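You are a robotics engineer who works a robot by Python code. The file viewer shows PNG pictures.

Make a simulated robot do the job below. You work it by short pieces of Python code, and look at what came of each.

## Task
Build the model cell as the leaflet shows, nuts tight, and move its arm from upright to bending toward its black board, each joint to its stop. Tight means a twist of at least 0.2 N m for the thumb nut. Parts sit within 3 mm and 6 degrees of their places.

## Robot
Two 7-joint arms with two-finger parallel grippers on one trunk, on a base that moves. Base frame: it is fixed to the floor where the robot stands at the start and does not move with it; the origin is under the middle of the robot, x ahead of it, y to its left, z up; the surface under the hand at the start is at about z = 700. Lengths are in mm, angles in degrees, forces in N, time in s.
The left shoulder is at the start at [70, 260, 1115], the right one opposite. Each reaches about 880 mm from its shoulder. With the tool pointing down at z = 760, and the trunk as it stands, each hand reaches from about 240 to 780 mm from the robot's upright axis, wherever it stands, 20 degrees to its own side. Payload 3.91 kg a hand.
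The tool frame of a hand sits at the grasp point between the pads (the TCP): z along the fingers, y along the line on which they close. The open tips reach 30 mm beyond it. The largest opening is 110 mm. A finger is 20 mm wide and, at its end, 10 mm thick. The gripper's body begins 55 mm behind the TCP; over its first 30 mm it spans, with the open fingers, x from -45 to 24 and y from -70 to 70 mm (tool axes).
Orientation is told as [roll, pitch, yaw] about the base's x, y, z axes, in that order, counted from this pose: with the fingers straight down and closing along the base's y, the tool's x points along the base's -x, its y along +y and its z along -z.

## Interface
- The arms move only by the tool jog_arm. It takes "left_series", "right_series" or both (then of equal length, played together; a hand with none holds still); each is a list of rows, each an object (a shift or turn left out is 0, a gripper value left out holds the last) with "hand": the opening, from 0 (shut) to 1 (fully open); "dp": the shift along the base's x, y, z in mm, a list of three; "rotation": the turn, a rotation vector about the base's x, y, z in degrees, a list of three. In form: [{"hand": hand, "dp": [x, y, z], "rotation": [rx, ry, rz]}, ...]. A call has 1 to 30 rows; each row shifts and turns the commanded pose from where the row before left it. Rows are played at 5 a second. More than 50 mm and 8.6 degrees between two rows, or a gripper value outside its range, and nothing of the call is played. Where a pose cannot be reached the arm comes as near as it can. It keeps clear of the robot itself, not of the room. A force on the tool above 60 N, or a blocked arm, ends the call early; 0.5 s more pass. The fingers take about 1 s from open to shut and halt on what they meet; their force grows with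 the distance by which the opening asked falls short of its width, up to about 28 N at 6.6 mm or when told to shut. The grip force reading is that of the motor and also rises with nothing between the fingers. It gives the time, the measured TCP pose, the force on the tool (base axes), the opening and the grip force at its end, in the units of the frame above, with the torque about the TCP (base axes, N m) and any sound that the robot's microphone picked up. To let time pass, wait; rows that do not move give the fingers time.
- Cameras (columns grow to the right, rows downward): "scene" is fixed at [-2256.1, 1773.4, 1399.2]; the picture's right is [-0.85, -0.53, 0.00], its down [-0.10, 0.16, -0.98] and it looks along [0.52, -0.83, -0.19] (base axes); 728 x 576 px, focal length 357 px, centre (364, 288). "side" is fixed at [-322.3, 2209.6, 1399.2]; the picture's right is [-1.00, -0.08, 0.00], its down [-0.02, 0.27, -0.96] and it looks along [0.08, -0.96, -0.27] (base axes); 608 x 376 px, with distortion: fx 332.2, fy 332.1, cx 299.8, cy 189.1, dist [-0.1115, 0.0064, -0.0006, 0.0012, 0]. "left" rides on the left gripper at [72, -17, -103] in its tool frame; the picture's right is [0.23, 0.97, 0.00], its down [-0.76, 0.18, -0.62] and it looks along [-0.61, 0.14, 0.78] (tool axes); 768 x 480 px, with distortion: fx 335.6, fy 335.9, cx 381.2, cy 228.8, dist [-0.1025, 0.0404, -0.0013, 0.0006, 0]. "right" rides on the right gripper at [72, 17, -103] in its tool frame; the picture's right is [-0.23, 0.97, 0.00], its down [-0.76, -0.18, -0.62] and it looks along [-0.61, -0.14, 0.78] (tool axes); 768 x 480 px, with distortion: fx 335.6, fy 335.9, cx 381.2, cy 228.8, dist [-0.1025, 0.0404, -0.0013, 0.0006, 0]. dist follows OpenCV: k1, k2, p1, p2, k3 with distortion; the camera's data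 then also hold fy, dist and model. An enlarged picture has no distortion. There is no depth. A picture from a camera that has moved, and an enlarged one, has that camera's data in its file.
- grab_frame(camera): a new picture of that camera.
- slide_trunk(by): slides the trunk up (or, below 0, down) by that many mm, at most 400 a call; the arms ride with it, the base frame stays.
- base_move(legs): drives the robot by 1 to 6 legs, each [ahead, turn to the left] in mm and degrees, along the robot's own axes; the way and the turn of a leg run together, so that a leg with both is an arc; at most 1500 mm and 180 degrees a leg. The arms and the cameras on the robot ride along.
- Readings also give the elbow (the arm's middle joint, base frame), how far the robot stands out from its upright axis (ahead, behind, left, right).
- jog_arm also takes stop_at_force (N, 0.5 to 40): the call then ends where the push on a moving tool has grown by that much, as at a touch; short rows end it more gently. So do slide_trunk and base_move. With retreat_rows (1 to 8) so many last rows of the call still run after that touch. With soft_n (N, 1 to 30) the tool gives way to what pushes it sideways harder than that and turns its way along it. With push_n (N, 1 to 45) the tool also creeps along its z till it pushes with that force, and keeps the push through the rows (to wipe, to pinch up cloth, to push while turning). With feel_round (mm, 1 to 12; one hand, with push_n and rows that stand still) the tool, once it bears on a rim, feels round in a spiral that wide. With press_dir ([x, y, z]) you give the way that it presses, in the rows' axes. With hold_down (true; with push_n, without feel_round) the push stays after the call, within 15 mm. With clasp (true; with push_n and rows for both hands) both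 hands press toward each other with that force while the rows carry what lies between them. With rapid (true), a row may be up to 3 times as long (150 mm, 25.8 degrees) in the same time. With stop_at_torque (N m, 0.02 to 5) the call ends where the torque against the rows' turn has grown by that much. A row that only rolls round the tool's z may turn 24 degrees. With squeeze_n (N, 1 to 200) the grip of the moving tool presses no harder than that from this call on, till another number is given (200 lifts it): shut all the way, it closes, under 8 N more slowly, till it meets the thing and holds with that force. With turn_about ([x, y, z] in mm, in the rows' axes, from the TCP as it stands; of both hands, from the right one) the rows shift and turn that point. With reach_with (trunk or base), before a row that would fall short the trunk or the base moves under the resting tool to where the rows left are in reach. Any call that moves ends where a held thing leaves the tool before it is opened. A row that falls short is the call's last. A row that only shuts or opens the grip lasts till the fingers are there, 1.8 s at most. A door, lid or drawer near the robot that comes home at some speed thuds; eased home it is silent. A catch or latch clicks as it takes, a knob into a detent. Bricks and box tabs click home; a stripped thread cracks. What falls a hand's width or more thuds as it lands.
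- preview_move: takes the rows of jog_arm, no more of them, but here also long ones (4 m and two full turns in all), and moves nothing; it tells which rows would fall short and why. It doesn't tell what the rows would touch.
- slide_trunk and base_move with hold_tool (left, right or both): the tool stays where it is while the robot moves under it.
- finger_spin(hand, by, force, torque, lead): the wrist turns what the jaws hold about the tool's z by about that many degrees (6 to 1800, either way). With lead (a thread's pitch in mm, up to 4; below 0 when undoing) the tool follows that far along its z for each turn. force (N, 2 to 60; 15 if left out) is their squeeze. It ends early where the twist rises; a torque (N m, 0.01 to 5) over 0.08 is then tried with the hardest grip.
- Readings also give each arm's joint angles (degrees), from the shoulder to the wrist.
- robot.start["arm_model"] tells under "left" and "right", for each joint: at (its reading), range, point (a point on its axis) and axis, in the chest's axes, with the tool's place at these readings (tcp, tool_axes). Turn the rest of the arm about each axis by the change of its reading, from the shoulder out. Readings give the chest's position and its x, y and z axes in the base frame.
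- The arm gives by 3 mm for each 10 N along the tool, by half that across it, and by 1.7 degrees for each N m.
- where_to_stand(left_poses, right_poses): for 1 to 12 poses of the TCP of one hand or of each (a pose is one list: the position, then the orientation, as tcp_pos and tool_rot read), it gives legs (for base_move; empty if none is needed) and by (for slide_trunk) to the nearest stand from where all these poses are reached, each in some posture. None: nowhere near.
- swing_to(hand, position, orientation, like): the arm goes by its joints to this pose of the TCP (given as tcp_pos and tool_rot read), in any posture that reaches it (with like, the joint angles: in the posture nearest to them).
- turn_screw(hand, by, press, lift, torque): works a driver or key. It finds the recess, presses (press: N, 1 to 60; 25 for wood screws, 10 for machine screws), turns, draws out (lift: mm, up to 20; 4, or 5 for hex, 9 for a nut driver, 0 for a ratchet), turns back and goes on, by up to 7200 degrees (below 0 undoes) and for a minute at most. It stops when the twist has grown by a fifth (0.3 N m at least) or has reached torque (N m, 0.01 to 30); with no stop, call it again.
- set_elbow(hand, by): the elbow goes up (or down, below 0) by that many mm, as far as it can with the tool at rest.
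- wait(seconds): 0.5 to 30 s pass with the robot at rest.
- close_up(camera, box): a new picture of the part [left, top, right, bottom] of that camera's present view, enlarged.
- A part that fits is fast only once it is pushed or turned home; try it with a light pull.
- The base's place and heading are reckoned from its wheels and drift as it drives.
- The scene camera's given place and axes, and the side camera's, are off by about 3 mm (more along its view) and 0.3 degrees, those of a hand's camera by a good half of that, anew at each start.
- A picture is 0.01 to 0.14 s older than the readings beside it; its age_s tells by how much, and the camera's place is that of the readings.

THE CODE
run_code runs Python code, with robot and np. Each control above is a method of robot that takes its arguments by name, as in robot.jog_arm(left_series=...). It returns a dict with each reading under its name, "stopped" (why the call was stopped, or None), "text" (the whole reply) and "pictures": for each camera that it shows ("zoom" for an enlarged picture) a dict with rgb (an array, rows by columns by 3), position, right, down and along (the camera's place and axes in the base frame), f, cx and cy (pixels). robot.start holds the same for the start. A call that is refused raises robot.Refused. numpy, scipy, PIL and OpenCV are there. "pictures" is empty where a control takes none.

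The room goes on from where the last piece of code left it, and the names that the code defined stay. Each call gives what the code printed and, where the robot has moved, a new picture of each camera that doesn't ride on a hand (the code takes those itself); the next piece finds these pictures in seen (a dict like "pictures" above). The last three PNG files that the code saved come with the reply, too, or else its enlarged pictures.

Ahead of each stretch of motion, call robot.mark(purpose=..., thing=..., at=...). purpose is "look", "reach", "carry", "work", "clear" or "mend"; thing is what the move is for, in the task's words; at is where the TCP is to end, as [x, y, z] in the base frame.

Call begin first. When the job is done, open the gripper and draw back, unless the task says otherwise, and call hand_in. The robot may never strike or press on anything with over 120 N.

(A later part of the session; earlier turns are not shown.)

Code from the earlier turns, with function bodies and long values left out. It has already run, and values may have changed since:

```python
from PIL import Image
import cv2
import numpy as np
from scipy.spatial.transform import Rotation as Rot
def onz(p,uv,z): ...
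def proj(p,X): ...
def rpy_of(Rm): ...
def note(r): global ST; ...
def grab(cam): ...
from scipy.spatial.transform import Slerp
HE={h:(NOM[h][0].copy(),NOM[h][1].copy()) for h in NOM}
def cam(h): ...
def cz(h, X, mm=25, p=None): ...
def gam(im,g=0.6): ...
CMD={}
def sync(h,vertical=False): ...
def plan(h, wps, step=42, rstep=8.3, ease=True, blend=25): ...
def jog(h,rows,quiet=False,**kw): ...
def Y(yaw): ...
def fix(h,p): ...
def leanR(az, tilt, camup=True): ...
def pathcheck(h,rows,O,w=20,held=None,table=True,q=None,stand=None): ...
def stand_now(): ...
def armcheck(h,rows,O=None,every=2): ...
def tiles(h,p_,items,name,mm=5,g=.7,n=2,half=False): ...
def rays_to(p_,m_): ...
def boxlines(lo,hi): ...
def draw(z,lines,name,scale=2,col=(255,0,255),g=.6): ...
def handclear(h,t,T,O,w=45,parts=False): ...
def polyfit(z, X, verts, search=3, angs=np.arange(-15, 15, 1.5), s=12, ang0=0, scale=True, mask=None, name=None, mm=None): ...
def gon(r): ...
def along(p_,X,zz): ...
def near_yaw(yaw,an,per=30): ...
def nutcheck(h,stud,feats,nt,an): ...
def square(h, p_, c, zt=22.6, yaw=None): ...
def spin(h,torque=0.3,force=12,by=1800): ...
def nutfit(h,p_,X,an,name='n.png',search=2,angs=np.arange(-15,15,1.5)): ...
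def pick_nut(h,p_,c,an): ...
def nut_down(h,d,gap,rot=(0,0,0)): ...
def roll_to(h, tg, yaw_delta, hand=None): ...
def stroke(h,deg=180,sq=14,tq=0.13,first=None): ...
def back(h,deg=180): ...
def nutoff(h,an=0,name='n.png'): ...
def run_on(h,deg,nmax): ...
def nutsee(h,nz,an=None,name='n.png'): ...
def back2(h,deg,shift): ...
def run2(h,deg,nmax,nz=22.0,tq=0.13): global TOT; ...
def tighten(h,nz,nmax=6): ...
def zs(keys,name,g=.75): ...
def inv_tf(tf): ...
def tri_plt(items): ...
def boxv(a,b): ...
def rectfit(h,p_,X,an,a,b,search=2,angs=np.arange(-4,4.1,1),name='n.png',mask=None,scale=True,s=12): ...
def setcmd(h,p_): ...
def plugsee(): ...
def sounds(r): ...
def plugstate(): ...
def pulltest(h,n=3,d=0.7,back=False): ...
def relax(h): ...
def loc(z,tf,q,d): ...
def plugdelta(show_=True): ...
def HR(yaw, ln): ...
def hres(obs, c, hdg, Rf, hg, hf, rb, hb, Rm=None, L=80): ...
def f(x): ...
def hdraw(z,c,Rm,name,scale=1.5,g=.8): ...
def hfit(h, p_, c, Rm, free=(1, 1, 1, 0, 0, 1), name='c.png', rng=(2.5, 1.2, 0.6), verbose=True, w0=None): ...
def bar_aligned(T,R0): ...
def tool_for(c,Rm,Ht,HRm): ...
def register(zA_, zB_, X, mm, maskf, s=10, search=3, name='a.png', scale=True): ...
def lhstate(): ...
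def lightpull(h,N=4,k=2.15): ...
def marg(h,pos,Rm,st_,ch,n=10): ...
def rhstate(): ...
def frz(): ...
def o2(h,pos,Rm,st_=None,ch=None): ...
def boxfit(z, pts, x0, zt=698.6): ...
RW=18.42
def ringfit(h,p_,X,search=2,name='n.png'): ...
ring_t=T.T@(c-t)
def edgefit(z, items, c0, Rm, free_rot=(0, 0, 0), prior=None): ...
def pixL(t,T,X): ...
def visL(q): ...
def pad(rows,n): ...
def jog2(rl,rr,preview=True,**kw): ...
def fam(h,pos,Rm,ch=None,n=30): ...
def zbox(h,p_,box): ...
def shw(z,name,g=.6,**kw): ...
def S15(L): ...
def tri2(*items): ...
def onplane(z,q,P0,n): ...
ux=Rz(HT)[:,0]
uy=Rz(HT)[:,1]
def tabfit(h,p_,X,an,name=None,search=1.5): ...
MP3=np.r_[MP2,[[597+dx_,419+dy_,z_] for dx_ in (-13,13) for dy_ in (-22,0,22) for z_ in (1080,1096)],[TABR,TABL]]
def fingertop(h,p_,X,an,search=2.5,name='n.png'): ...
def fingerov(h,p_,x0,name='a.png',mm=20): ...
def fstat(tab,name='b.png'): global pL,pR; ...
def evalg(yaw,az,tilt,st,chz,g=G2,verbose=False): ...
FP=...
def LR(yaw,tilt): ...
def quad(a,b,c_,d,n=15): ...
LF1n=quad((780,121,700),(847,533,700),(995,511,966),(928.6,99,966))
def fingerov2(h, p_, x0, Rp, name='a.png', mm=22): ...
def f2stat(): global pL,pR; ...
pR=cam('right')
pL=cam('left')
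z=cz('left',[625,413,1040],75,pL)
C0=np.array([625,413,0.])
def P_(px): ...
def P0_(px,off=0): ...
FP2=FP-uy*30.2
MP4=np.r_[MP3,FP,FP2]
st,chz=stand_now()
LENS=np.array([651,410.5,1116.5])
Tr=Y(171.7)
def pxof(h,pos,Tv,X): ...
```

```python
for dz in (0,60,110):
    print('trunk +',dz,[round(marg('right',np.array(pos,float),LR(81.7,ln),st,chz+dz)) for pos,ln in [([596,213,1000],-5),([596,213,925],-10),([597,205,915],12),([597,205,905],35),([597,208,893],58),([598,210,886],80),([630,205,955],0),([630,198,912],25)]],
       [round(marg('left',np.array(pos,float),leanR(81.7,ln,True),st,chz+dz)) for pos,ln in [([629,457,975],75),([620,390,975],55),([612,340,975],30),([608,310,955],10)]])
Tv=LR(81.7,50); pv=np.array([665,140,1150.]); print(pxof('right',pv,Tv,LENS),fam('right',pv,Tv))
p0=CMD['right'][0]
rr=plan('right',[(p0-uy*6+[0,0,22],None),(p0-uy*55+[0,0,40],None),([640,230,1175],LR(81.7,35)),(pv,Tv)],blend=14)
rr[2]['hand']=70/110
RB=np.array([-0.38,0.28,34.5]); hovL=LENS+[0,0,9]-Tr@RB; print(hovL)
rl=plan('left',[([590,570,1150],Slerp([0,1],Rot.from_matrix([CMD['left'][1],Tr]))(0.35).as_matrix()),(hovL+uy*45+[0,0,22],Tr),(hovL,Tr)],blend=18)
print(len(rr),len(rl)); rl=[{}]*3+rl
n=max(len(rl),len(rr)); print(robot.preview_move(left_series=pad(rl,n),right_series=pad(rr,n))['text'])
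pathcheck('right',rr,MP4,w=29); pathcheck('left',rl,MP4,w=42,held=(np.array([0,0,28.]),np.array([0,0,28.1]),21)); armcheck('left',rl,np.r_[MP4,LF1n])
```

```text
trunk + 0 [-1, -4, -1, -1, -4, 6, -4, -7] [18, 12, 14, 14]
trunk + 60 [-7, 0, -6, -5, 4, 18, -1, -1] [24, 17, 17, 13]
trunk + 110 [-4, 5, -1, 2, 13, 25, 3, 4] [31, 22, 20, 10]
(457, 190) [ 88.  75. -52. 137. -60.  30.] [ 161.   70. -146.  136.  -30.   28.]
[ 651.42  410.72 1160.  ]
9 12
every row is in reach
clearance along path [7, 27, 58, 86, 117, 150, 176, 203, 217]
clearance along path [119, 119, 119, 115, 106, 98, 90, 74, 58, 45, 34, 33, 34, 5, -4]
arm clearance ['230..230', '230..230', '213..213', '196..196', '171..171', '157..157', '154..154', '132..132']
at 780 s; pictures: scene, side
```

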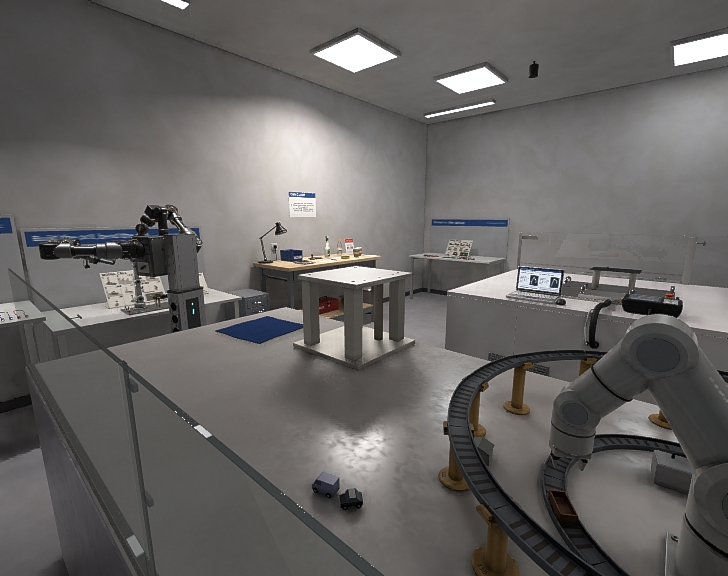

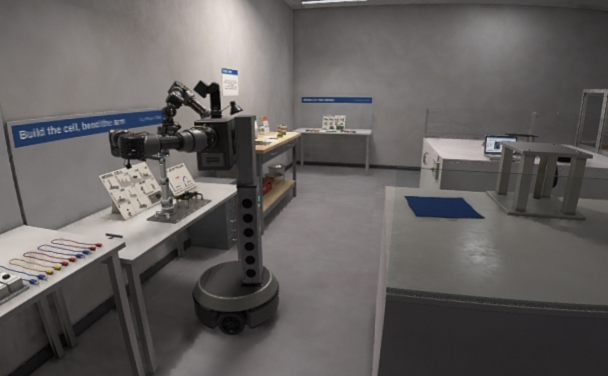

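```python
hovL=LENS+[0,0,13]-Tr@RB
rl=[{}]*3+plan('left',[([590,570,1150],Slerp([0,1],Rot.from_matrix([CMD['left'][1],Tr]))(0.35).as_matrix()),(hovL+uy*45+[0,0,18],Tr),(hovL,Tr)],blend=18)+[{}]
robot.mark(purpose='carry',thing='ring light',at=[651,410.5,1133])
r=jog2(rl,rr); print(sounds(r))
pR=cam('right'); pL=cam('left'); t,T=pL['tool']; print(t,rpy_of(T))
z=cz('left',LENS+[0,0,8],32,pL); shw(z,'a.png',g=.7,pts=[LENS])
z2=cz('right',LENS+[0,0,4],30,pR); shw(z2,'b.png',g=.7,pts=[LENS,t+T@RB])
c=ringfit('left',pL,t+T@np.array(ring_t),name='c.png'); print('ring top in tool',(c-t)@T)
```

```text
left pos [652.4, 408.8, 1162.9] rot [0.1, 0.0, 171.8] F [-0.2, 0.0, -0.2] T [-0.03, 0.01, -0.01] w 40.1 g 27.5 q [134.9, 4.5, -99.9, 106.5, -69.4, 40.9, 0.3] elb [559.0, 649.6, 1454.1]
right pos [669.2, 140.4, 1151.8] rot [0.0, -50.1, 82.0] F [0.2, -0.7, 0.2] T [-0.01, 0.0, 0.01] w 69.5 g 0.1 q [122.0, 76.8, -94.6, 135.8, -47.9, 29.3, 97.7] elb [492.9, -249.7, 1248.0]
t 783.4 base [251.5, 342.8, 7.1] chest [249.7, 344.7, 1189.0] stopped None
["left joints allow a turn about the tool's z of: [180.0, -170.0]", "right joints allow a turn about the tool's z of: [70.0, -270.0]"]
[]
[ 652.67  408.69 1163.49] [  0.05   0.1  171.74]
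ring top in tool [-0.37  0.3  22.58]
at 783 s; pictures: scene, side, a.png, b.png, c.png
```

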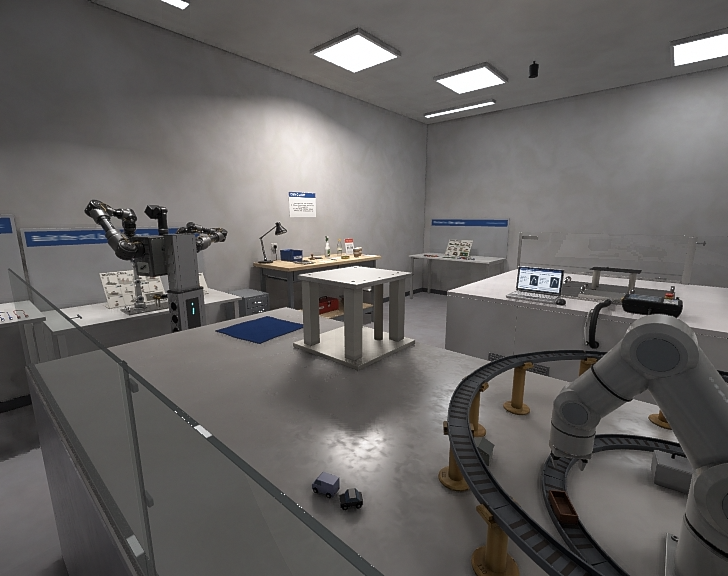

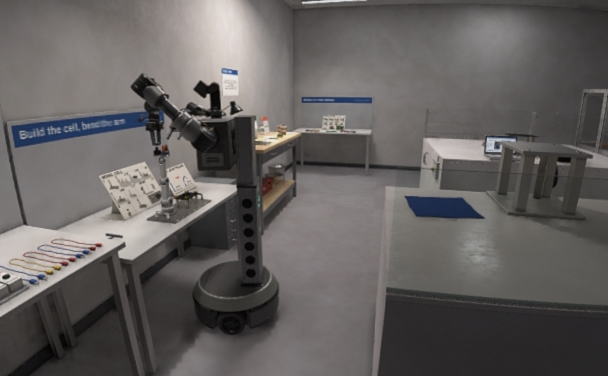

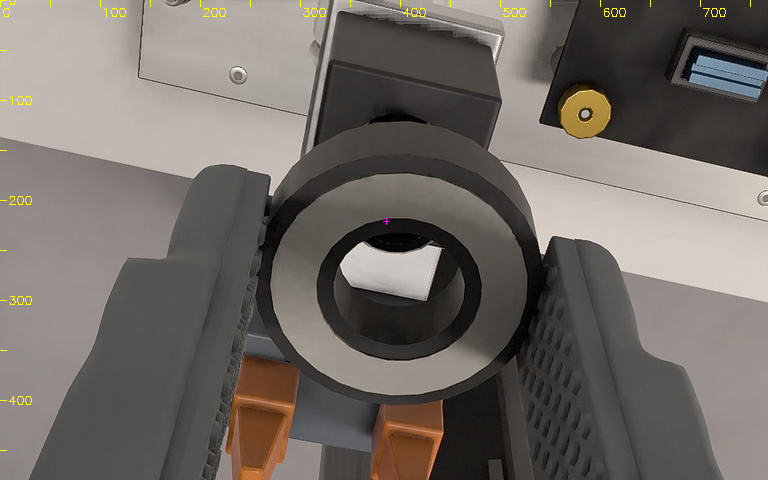

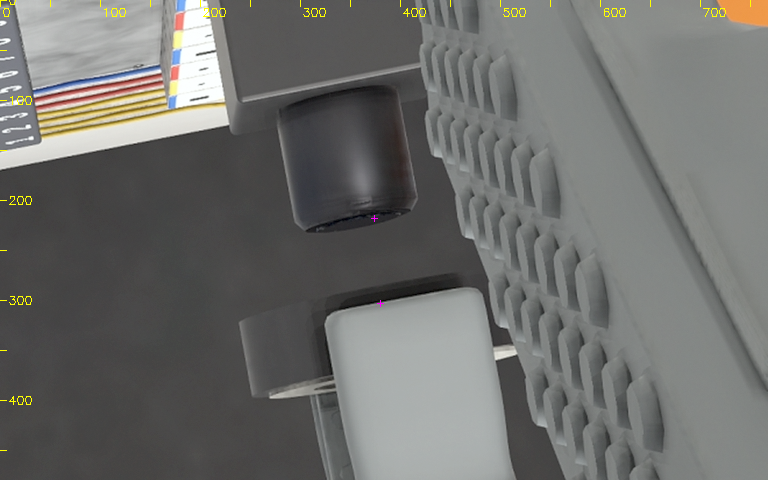

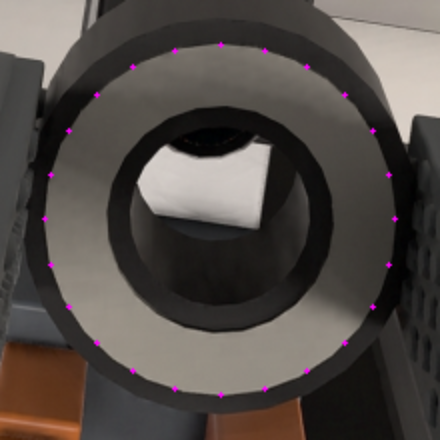

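```python
def sp(zz,px,P0=LENS): 
    q=onplane(zz,px,P0,uy); return np.array([(q-LENS)@ux,q[2]])
l1,l2,l3,l4=sp(z2,(278,118)),sp(z2,(295,212)),sp(z2,(400,100)),sp(z2,(417,200)); print('lens edges',l1,l2,l3,l4,'top',sp(z2,(359,220)))
r1,r2,r3=sp(z2,(240,321)),sp(z2,(252,393)),sp(z2,(270,396)); print('ring edge',r1,r2,'white',r3,RW)
lx=(l1[0]+l2[0]+l3[0]+l4[0])/4; gap=r1[1]-sp(z2,(359,220))[1]
print('ring - lens along ux',(r1[0]+r2[0])/2-20.75-lx,r3[0]-RW-lx,'gap',gap)
bot=t+T@RB; zb=bot[2]-gap-18
a,b=onz(z,(332,64),zb),onz(z,(500,99),zb); cc=(a+b)/2-ux*15; print(zb,np.linalg.norm(a-b),cc,'ring-lens',(bot-cc)@ux,(bot-cc)@uy,np.degrees(np.arctan2(*(a-b)[1::-1])))
ln_=onz(z,(398,252),bot[2]-gap); print('lens near rim',(ln_-cc)@ux,(ln_-cc)@uy)
```

```text
lens edges [  11.08 1099.32] [  11.06 1113.45] [  -6.61 1100.14] [  -6.45 1115.04] top [   2.21 1116.35]
ring edge [  21.67 1127.8 ] [  21.79 1138.59] white [  19.3  1139.49] 18.42
ring - lens along ux -1.2898386284138739 -1.3900839399022353 gap 11.448866743400913
1099.5417909239538 28.678791448303187 [ 653.37  408.97 1099.54] ring-lens -0.9781175866956923 -0.687026437822648 83.03226515152357
lens near rim -7.198824647951211 -1.9333514564907295
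at 783 s; pictures: none, as the robot has not moved
```

```python
def lensov(cc,zb,name='a.png'):
    zz=cz('left',np.array([cc[0],cc[1],zb+10]),18,pL); im=gam(zz['rgb'],.45).copy()
    for zc_,rr_ in ((zb,8.8),(zb+16,8.8)):
        for a_ in np.radians(np.arange(0,360,12)):
            q=proj(zz,np.array([cc[0]+rr_*np.cos(a_),cc[1]+rr_*np.sin(a_),zc_])); cv2.circle(im,(int(round(q[0])),int(round(q[1]))),1,(0,255,255),-1)
    for sx,sy in [(1,1),(1,-1),(-1,1),(-1,-1)]:
        q=proj(zz,np.array([cc[0],cc[1],zb])+ux*sx*14.7+uy*sy*14.7); cv2.drawMarker(im,(int(round(q[0])),int(round(q[1]))),(255,0,255),cv2.MARKER_CROSS,9,1)
    Image.fromarray(im).save(name)
lensov(cc+ux*.3,zb)
```

```text
at 783 s; pictures: a.png
```

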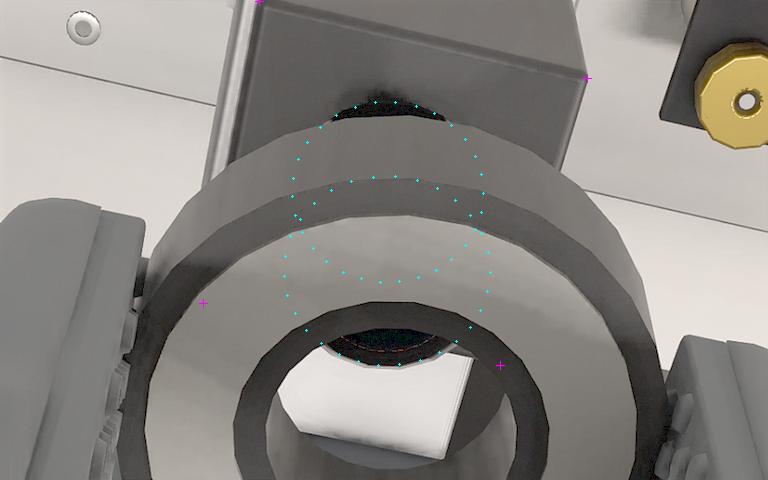

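```python
fix('left',pL); d=ux*1.3+uy*.6
r=jog('left',[{'dp':[float(d[0]),float(d[1]),-4.5]},{'dp':[0,0,-3]},{'dp':[0,0,-1.5]},{}])
pR=cam('right'); pL=cam('left'); t,T=pL['tool']; print(t+T@RB-cc)
z=cz('left',LENS+[0,0,-6],22,pL); shw(z,'a.png',g=.5)
z2=cz('right',LENS+[4,0,2],22,pR); shw(z2,'b.png',g=.6)
```

```text
left pos [652.4, 411.3, 1153.9] rot [0.0, 0.0, 171.7] F [-0.5, 0.3, -0.3] T [-0.01, -0.02, 0.0] w 40.1 g 27.0 q [133.9, 4.6, -100.2, 107.3, -69.1, 39.7, 0.8] elb [561.6, 645.7, 1447.2]
t 784.3 base [251.5, 342.8, 7.1] chest [249.4, 343.9, 1188.8] stopped None
["left joints allow a turn about the tool's z of: [180.0, -170.0]"]
  off cmd [-1.64  2.21 -0.59]
[-0.66  1.21 20.62]
at 784 s; pictures: scene, side, a.png, b.png
```

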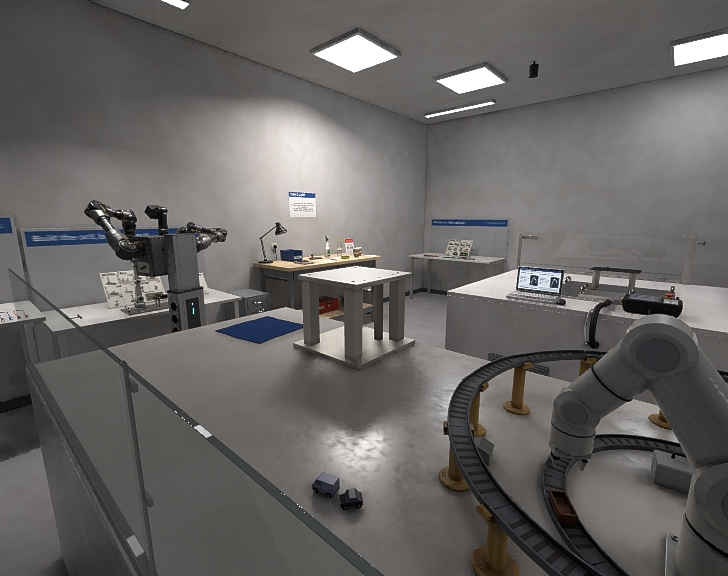

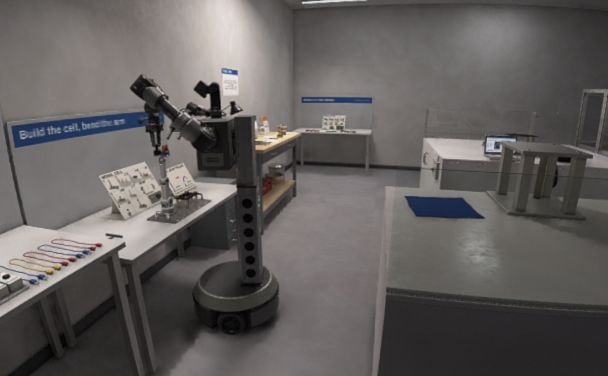

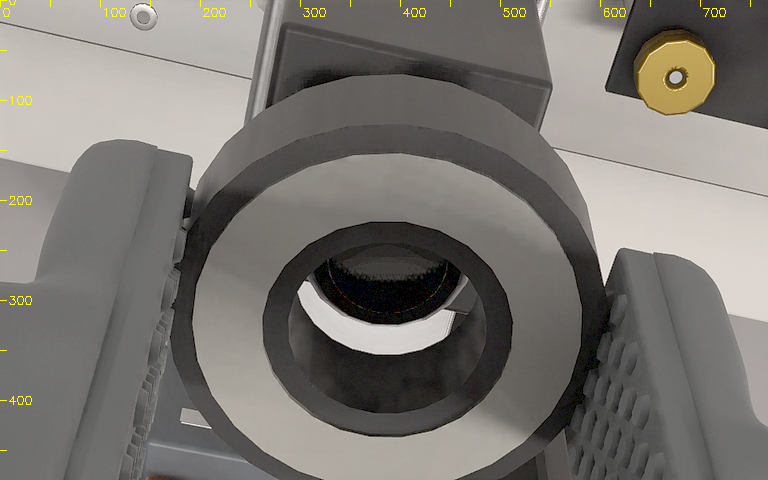

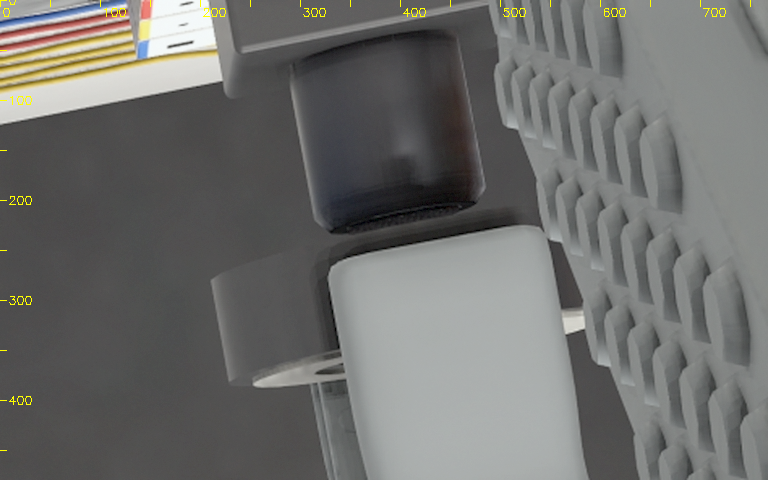

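```python
l1,l2,l3,l4=sp(z2,(291,78)),sp(z2,(313,205)),sp(z2,(459,48)),sp(z2,(485,183)); r1,r2,r3=sp(z2,(211,280)),sp(z2,(229,378)),sp(z2,(253,384))
lx=(l1[0]+l2[0]+l3[0]+l4[0])/4; gap=r1[1]-sp(z2,(404,218))[1]
print('ring - lens along ux',(r1[0]+r2[0])/2-20.75-lx,r3[0]-RW-lx,'gap',gap)
bot=t+T@RB; zb=bot[2]-gap-18
a,b=onz(z,(284,25),zb),onz(z,(551,86),zb); cc=(a+b)/2-ux*14.7; print(zb,np.linalg.norm(a-b),cc,'ring-lens',(bot-cc)@ux,(bot-cc)@uy)
lensov(cc,zb)
```

```text
ring - lens along ux 0.04273940033561807 -0.028899256685603447 gap 2.7397196793567673
1099.4231168824795 29.13058326630379 [ 652.79  410.17 1099.42] ring-lens -0.07677122294358053 0.0047863663519370474
at 784 s; pictures: a.png
```

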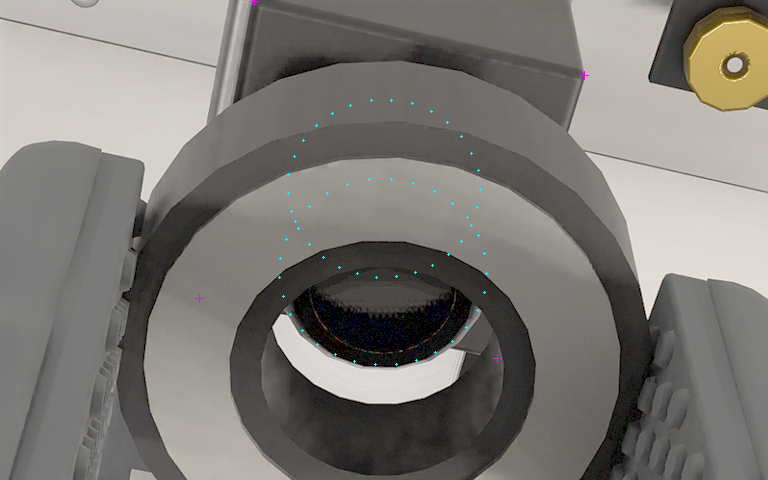

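```python
robot.mark(purpose='work',thing='ring light',at=[652.5,410.5,1133.5])
r=jog('left',[{'dp':[0,0,-2]}]*9+[{'dp':[0,0,-1]}]*7,stop_at_force=4); print(sounds(r))
pR=cam('right'); pL=cam('left'); t,T=pL['tool']; print(t+T@RB-cc)
z=cz('left',LENS+[0,0,-6],24,pL); shw(z,'a.png',g=.5)
z2=cz('right',LENS+[4,0,-8],24,pR); shw(z2,'b.png',g=.6)
```

```text
left pos [653.0, 410.4, 1138.6] rot [0.1, 0.0, 171.8] F [0.7, -1.6, -2.2] T [-0.06, -0.02, 0.01] w 40.1 g 27.8 q [132.1, 4.7, -100.3, 108.8, -68.5, 37.3, 2.2] elb [570.7, 643.7, 1437.4]
t 786.8 base [251.5, 342.8, 7.1] chest [249.8, 343.8, 1188.7] stopped stopped in row 10 (left hand): the force on the tool changed by as much as was asked; the commanded pose now lies on the row's line, as far along as the tool got
["left joints allow a turn about the tool's z of: [180.0, -170.0]", "stopped in row 10 (left hand): the force on the tool changed by as much as was asked; the commanded pose now lies on the row's line, as far along as the tool got"]
  off cmd [-1.04  1.31  9.11]
[]
[-1.44 -0.91  5.76]
at 787 s; pictures: scene, side, a.png, b.png
```

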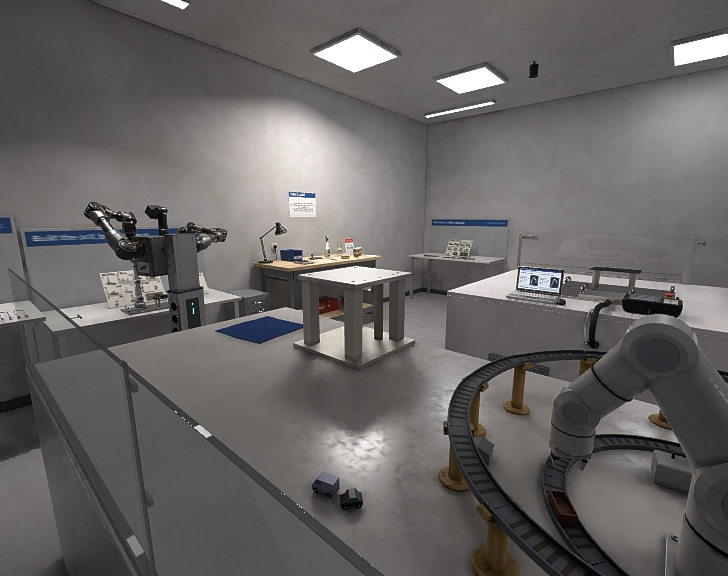

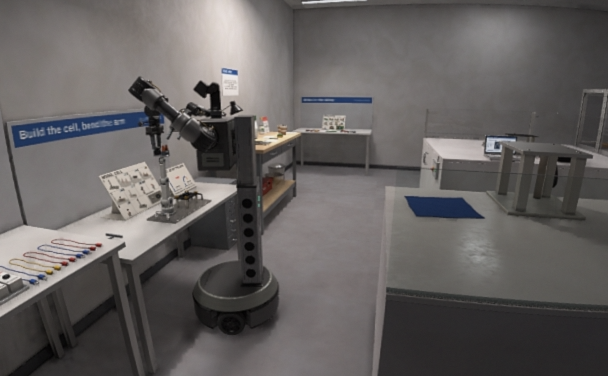

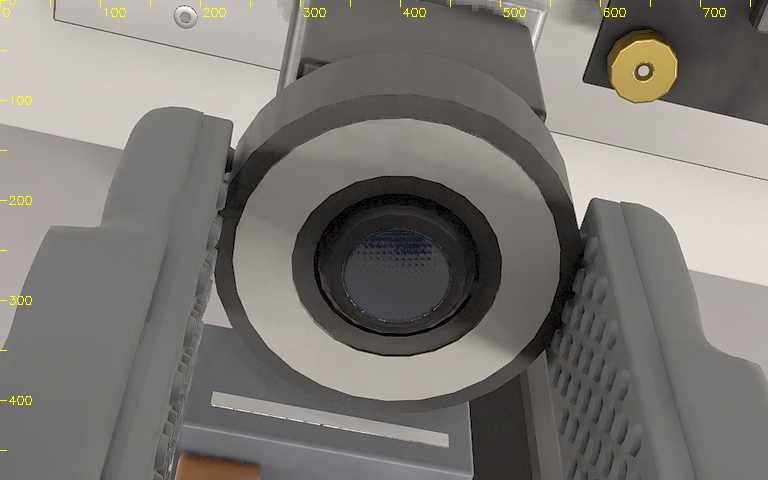

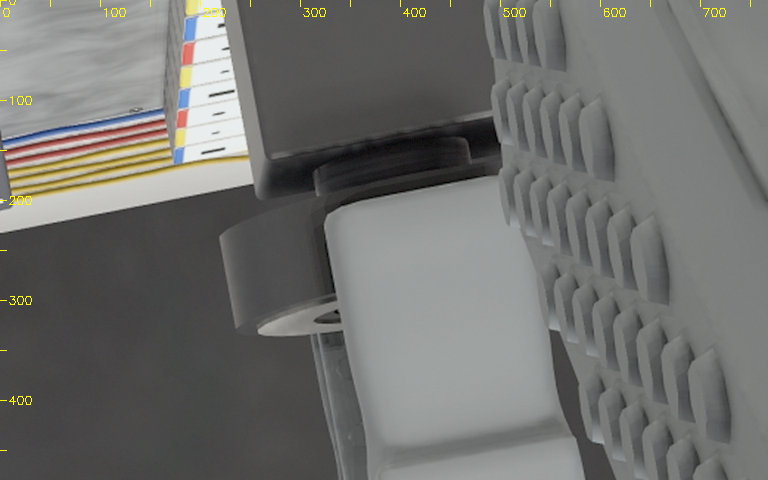

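```python
r=jog('left',[{}]*10,push_n=8); print(r.get('left_mean force'),sounds(r)); sync('left')
pR=cam('right'); pL=cam('left'); t,T=pL['tool']; print(t+T@RB-cc)
z=cz('left',LENS+[0,0,-6],24,pL); shw(z,'a.png',g=.5)
z2=cz('right',LENS+[4,0,-8],24,pR); shw(z2,'b.png',g=.6)
```

```text
left pos [652.1, 410.7, 1136.4] rot [0.0, 0.2, 171.7] F [1.3, -1.2, 8.8] T [-0.02, -0.08, -0.02] w 40.1 g 27.1 q [131.8, 4.7, -100.3, 109.0, -68.4, 36.9, 2.4] elb [571.7, 648.6, 1437.6]
t 789.0 base [251.5, 342.8, 7.1] chest [249.2, 343.8, 1188.8] stopped None
["left joints allow a turn about the tool's z of: [180.0, -170.0]"]
  off cmd [-0.9  0.3 -2.2]
[1.39, -1.22, 6.84] []
[ 0.16 -0.01  4.14]
at 789 s; pictures: scene, side, a.png, b.png
```

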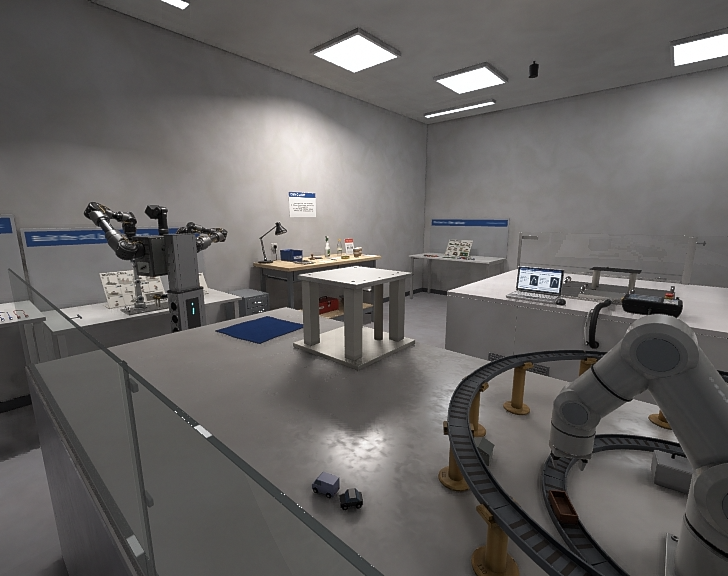

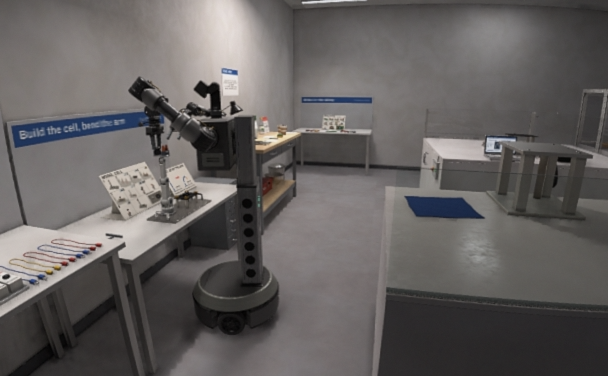

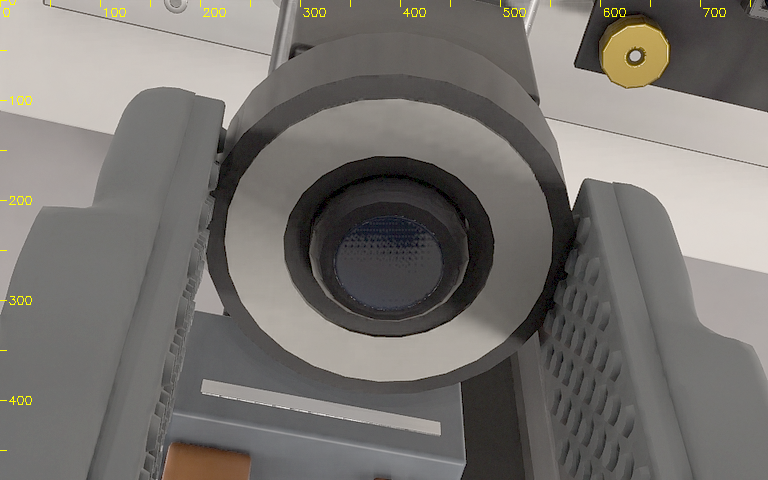

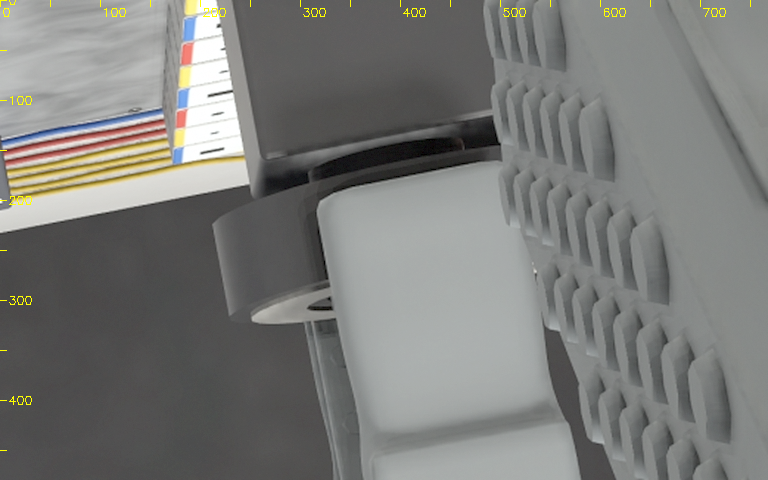

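```python
r=jog('left',[{}]*12,push_n=12); print(r.get('left_mean force'),sounds(r)); sync('left')
pR=cam('right'); pL=cam('left'); t,T=pL['tool']; print(t+T@RB-cc)
z=cz('left',LENS+[0,0,-6],24,pL); shw(z,'a.png',g=.5)
z2=cz('right',LENS+[4,0,-8],24,pR); shw(z2,'b.png',g=.6)
```

```text
left pos [652.8, 410.5, 1132.9] rot [0.0, 0.2, 171.7] F [2.4, -0.7, 13.6] T [-0.02, -0.05, 0.01] w 40.1 g 27.7 q [131.4, 4.6, -100.4, 109.3, -68.4, 36.3, 2.6] elb [571.9, 644.8, 1433.7]
t 791.6 base [251.5, 342.8, 7.1] chest [248.9, 343.8, 1188.8] stopped None
["left joints allow a turn about the tool's z of: [180.0, -170.0]", 'heard: snap']
  off cmd [ 0.7 -0.2 -3.5]
[1.9, -1.14, 9.94] ['heard: snap']
[-0.1  -1.39  0.68]
at 792 s; pictures: scene, side, a.png, b.png
```

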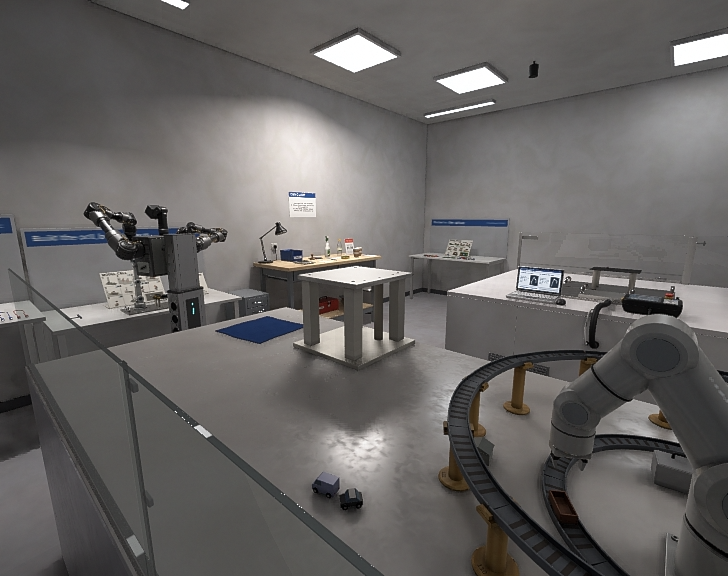

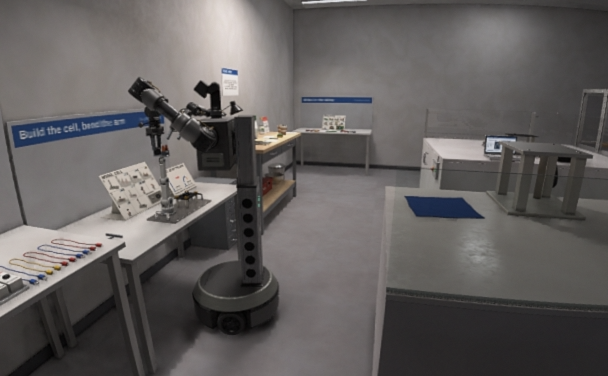

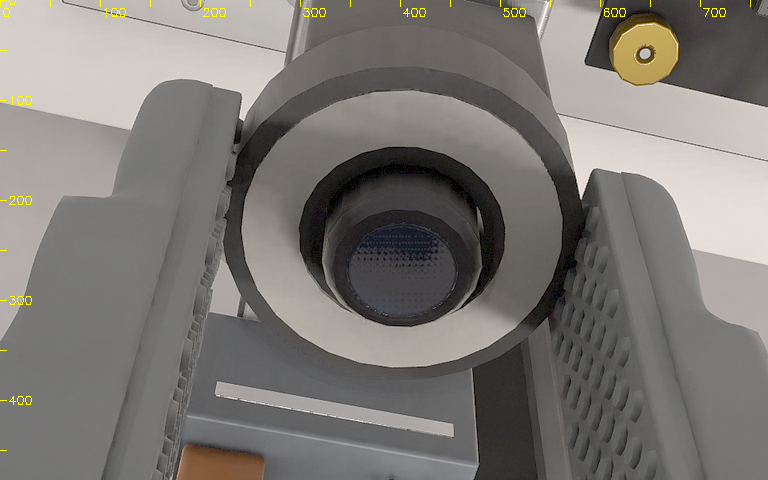

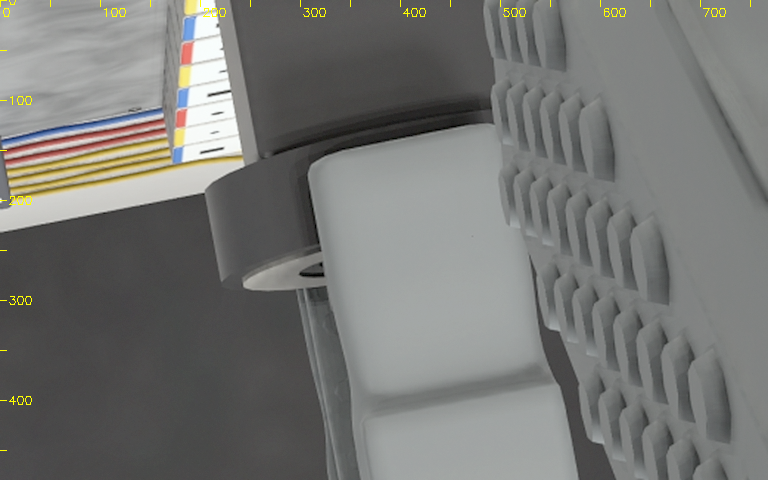

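```python
F0=ST['left_force'][2]
r=jog('left',[{'dp':[0,0,2.5]}]*2+[{}]*3,quiet=True); F1_=r['left_mean force'][2]; k_=float(np.clip((F0-F1_)/5,2.0,3.2)); d=float(np.clip((F1_+2.0)/k_,0,3.2)); print(F0,F1_,k_,d,sounds(r))
if d>0.2: r=jog('left',[{'dp':[0,0,d]}]+[{}]*3); print(r['left_mean force'],sounds(r))
sync('left')
pR=cam('right'); pL=cam('left'); t,T=pL['tool']; print(t+T@RB-cc)
z2=cz('right',LENS+[4,0,-22],34,pR); shw(z2,'b.png',g=.6)
```

```text
13.6 -2.35 3.19 0.0 []
[ 0.38  0.   -0.47]
at 793 s; pictures: scene, side, b.png
```

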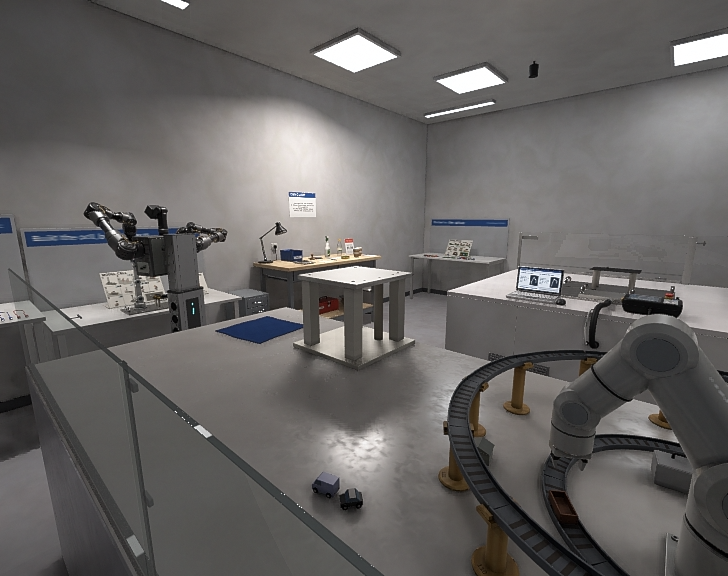

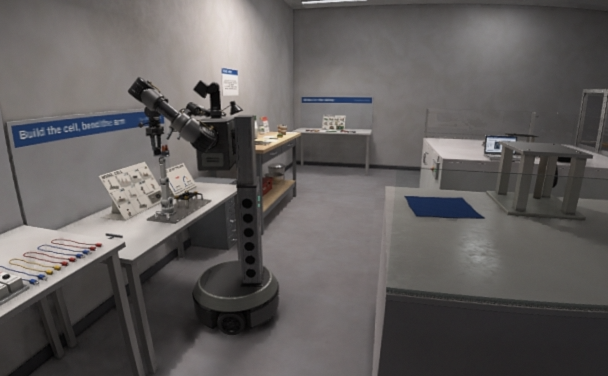

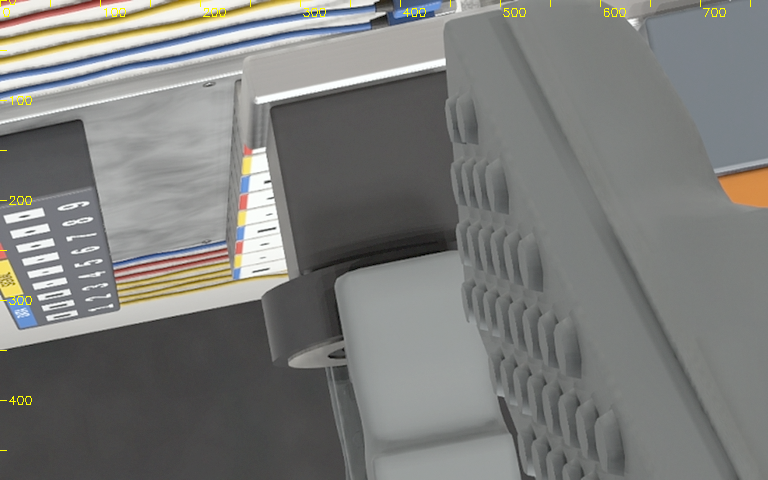

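```python
fix('left',pL)
CA=np.array([626.8,414.0,0]); ZS,L1,L2=791.,130.,120.
UP=np.array([0,0,1.])
def dv(th): return -uy*np.sin(np.radians(th))+UP*np.cos(np.radians(th))
def nv(th): return uy*np.cos(np.radians(th))+UP*np.sin(np.radians(th))
def pushpose(ts,te,w,s=70):
    th=ts+te; ln=75-th*62/90; Tp=leanR(81.7,ln,True); rel=np.radians(ln-(90-th))
    tip=CA+UP*ZS+L1*dv(ts)+s*dv(th)+(w+10*abs(np.sin(rel)))*nv(th)
    return tip-Tp[:,2]*31.5,Tp
RP=np.array([[652+21*np.cos(a),410.3+21*np.sin(a),zz] for a in np.radians(np.arange(0,360,20)) for zz in(1099,1105,1111.5)]+[[652+9*np.cos(a),410.3+9*np.sin(a),1117.5] for a in np.radians(np.arange(0,360,40))])
MP5=np.r_[MP4,RP]
pa,Ta=pushpose(0,0,14+16); print(pa)
p0=CMD['left'][0]; S_=Slerp([0,1],Rot.from_matrix([CMD['left'][1],Ta]))
wps=[(p0+[0,0,30],None),(p0+uy*55+[0,0,36],S_(.12).as_matrix()),(pa+uy*45+[0,0,105],S_(.55).as_matrix()),(pa+uy*28+[0,0,15],S_(.95).as_matrix()),(pa,Ta)]
rl=plan('left',wps,blend=14,step=38)
rl[5]['hand']=0
print(len(rl),robot.preview_move(left_series=rl[:30])['text'])
pathcheck('left',rl[:6],MP5,w=55); pathcheck('left',rl,MP5,w=25); armcheck('left',rl,np.r_[MP5,LF1n])
print([np.round(r_['dp'],1) for r_ in rl[:4]])
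```

```text
[635.9  476.35 999.15]
16 every row is in reach
clearance along path [12, 19, 25, 23, 20, 20]
clearance along path [5, 19, 29, 26, 25, 28, 35, 44, 48, 45, 43, 44, 43, 42, 30, 15]
arm clearance ['124..124', '141..141', '131..131', '132..132', '146..146', '147..147', '149..149', '145..145', '134..134']
[array([ 0. ,  0.1, 18.1]), array([ 3.5, 23.7, 14.5]), array([ 3.7, 29.2,  1.8]), array([-2.5, 11. , -9.6])]
at 793 s; pictures: scene, side
```

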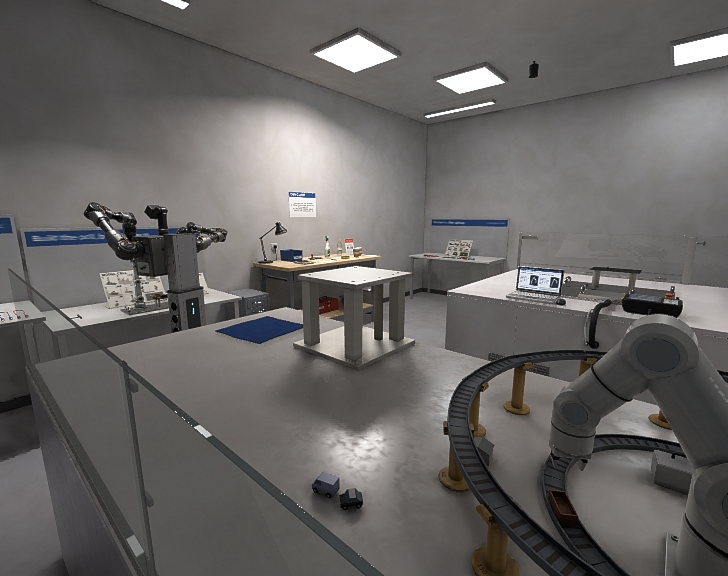

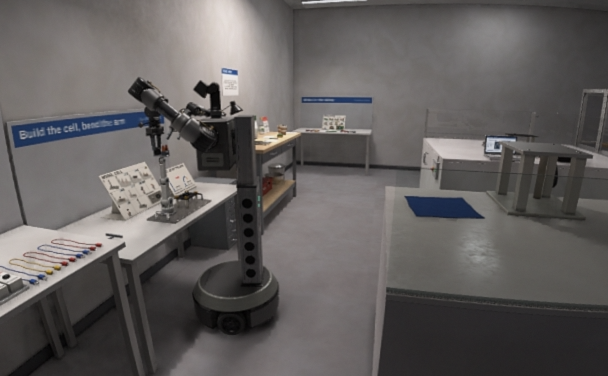

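```python
robot.mark(purpose='clear',thing='ring light',at=[652.5,410.5,1170])
r=jog('left',[{'hand':56/110,'dp':[0,0,-0.7]},{},{}]); print(sounds(r))
p0=CMD['left'][0]
wps=[(p0+[0,0,38],None),(p0+uy*60+[0,0,42],S_(.12).as_matrix()),(pa+uy*48+[0,0,105],S_(.55).as_matrix()),(pa+uy*28+[0,0,15],S_(.95).as_matrix()),(pa,Ta)]
rl=plan('left',wps,blend=12,step=38); rl[6]['hand']=0
t_=robot.preview_move(left_series=rl[:30])['text']; print(len(rl),t_,[np.round(r_['dp'],1) for r_ in rl[:3]])
pathcheck('left',rl[:8],MP5,w=56)
if 'every row' in t_ and ST['left_opening']>50 if 'left_opening' in ST else 'every row' in t_:
    robot.mark(purpose='reach',thing="model's arm",at=[float(x) for x in pa-uy*16])
    r=jog('left',rl+[{}]); print(sounds(r))
pR=cam('right'); pL=cam('left'); shw(pL,'a.png',g=.8)
z2=cz('right',[625,413,1085],60,pR); Image.fromarray(gam(z2['rgb'],.7)[::-1,::-1]).save('b.png')
ps=grab('side'); u,v=proj(ps,np.array([625,413,940.])); z=robot.close_up(camera='side',box=[int(u-55),int(v-38),int(u+55),int(v+38)])['pictures']['zoom']; Image.fromarray(gam(z['rgb'],.7)).save('c.png')
```

```text
left pos [652.9, 412.4, 1131.9] rot [-0.1, 0.1, 171.7] F [-0.5, -0.7, 0.0] T [-0.05, 0.0, 0.0] w 56.3 g 0.0 q [131.4, 4.6, -100.3, 109.3, -68.5, 36.4, 2.6] elb [572.9, 645.1, 1436.5]
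t 793.9 base [251.5, 342.8, 7.1] chest [250.6, 344.8, 1188.4] stopped None
["left joints allow a turn about the tool's z of: [180.0, -170.0]"]
  off cmd [-0.67  2.   -0.85]
[]
16 every row is in reach [array([ 0. ,  0. , 18.4]), array([ 2.7, 18.7, 20.9]), array([ 4.9, 34.8,  2. ])]
clearance along path [12, 25, 31, 29, 25, 24, 29, 35]
left pos [633.5, 477.4, 999.1] rot [0.8, 75.1, 82.6] F [-1.2, 0.0, 0.3] T [-0.01, 0.01, -0.01] w 0.2 g 22.1 q [80.9, 50.5, -101.3, 119.9, -13.6, 29.9, -116.2] elb [509.3, 913.9, 1142.8]
t 797.9 base [251.5, 342.8, 7.1] chest [250.8, 344.8, 1188.8] stopped None
["left joints allow a turn about the tool's z of: [50.0, -290.0]"]
  off cmd [-2.4   1.05 -0.05]
[]
at 798 s; pictures: scene, side, a.png, b.png, c.png
```

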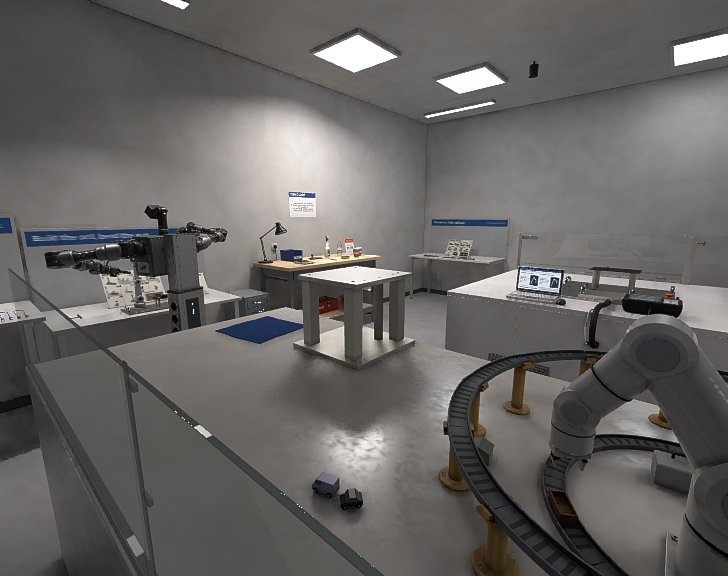

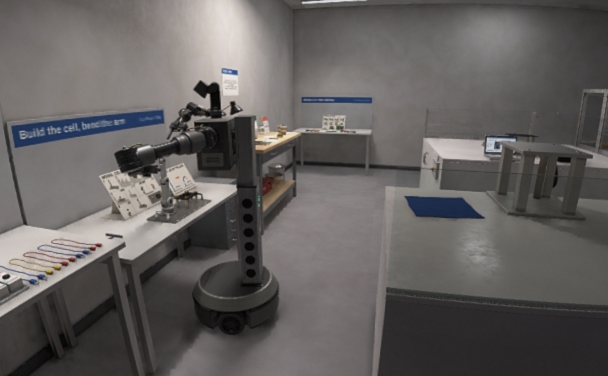

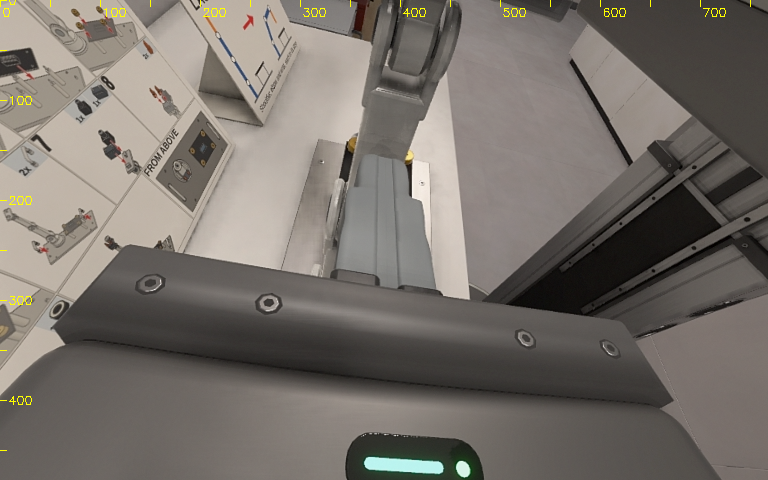

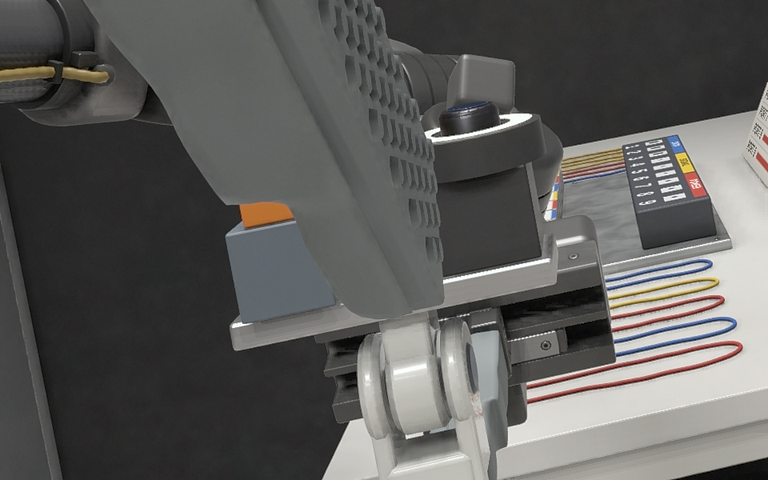

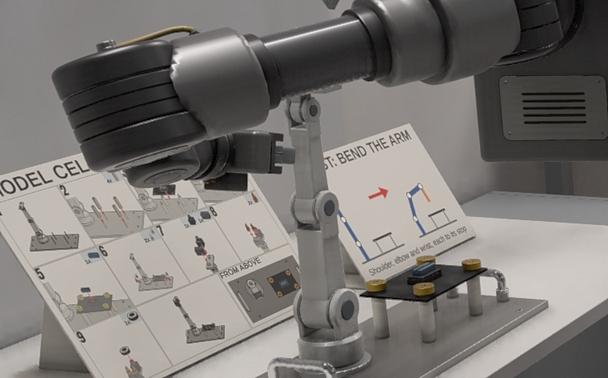

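```python
def sidez(box=None,X=(610,330,920),hw=40,hh=25,name='c.png'):
    ps=grab('side'); u,v=proj(ps,np.array(X,float)); z=robot.close_up(camera='side',box=[int(u-hw),int(v-hh),int(u+hw),int(v+hh)])['pictures']['zoom']; shw(z,name,g=.7,scale=1.5); return z
def yz(z,px,off):
    q=onplane(z,px,CA-ux*off,ux); return np.array([(q-CA)@uy,q[2]])
for nm,px,off in [('shoulder',(347,310),30),('elbow',(329,207),23),('wrist',(313,110),16.5)]: print(nm,yz(z,px,off))
zs0=z
z=zbox('left',pL,[190,0,310,125]); Image.fromarray(gam(z['rgb'],.8)).save('a.png')
z=zbox('left',pL,[10,20,250,220]); Image.fromarray(gam(z['rgb'],.8)).save('b.png')
t,T=pL['tool']; tip=t+T[:,2]*31.5; print('tip',(tip-CA)@ux,(tip-CA)@uy,tip[2])
a,b=onplane(pL,(362,130),CA+uy*13,uy),onplane(pL,(414,138),CA+uy*13,uy); print('forearm edges',(a-CA)@ux,(b-CA)@ux,a[2])
```

```text
shoulder [ -1.26 791.87]
elbow [  1.05 923.57]
wrist [   1.17 1042.79]
tip 0.25184568802947005 32.5319889990622 991.3975999152038
forearm edges 11.353101061136865 -13.10892184796233 998.7576822524557
at 798 s; pictures: a.png, b.png
```

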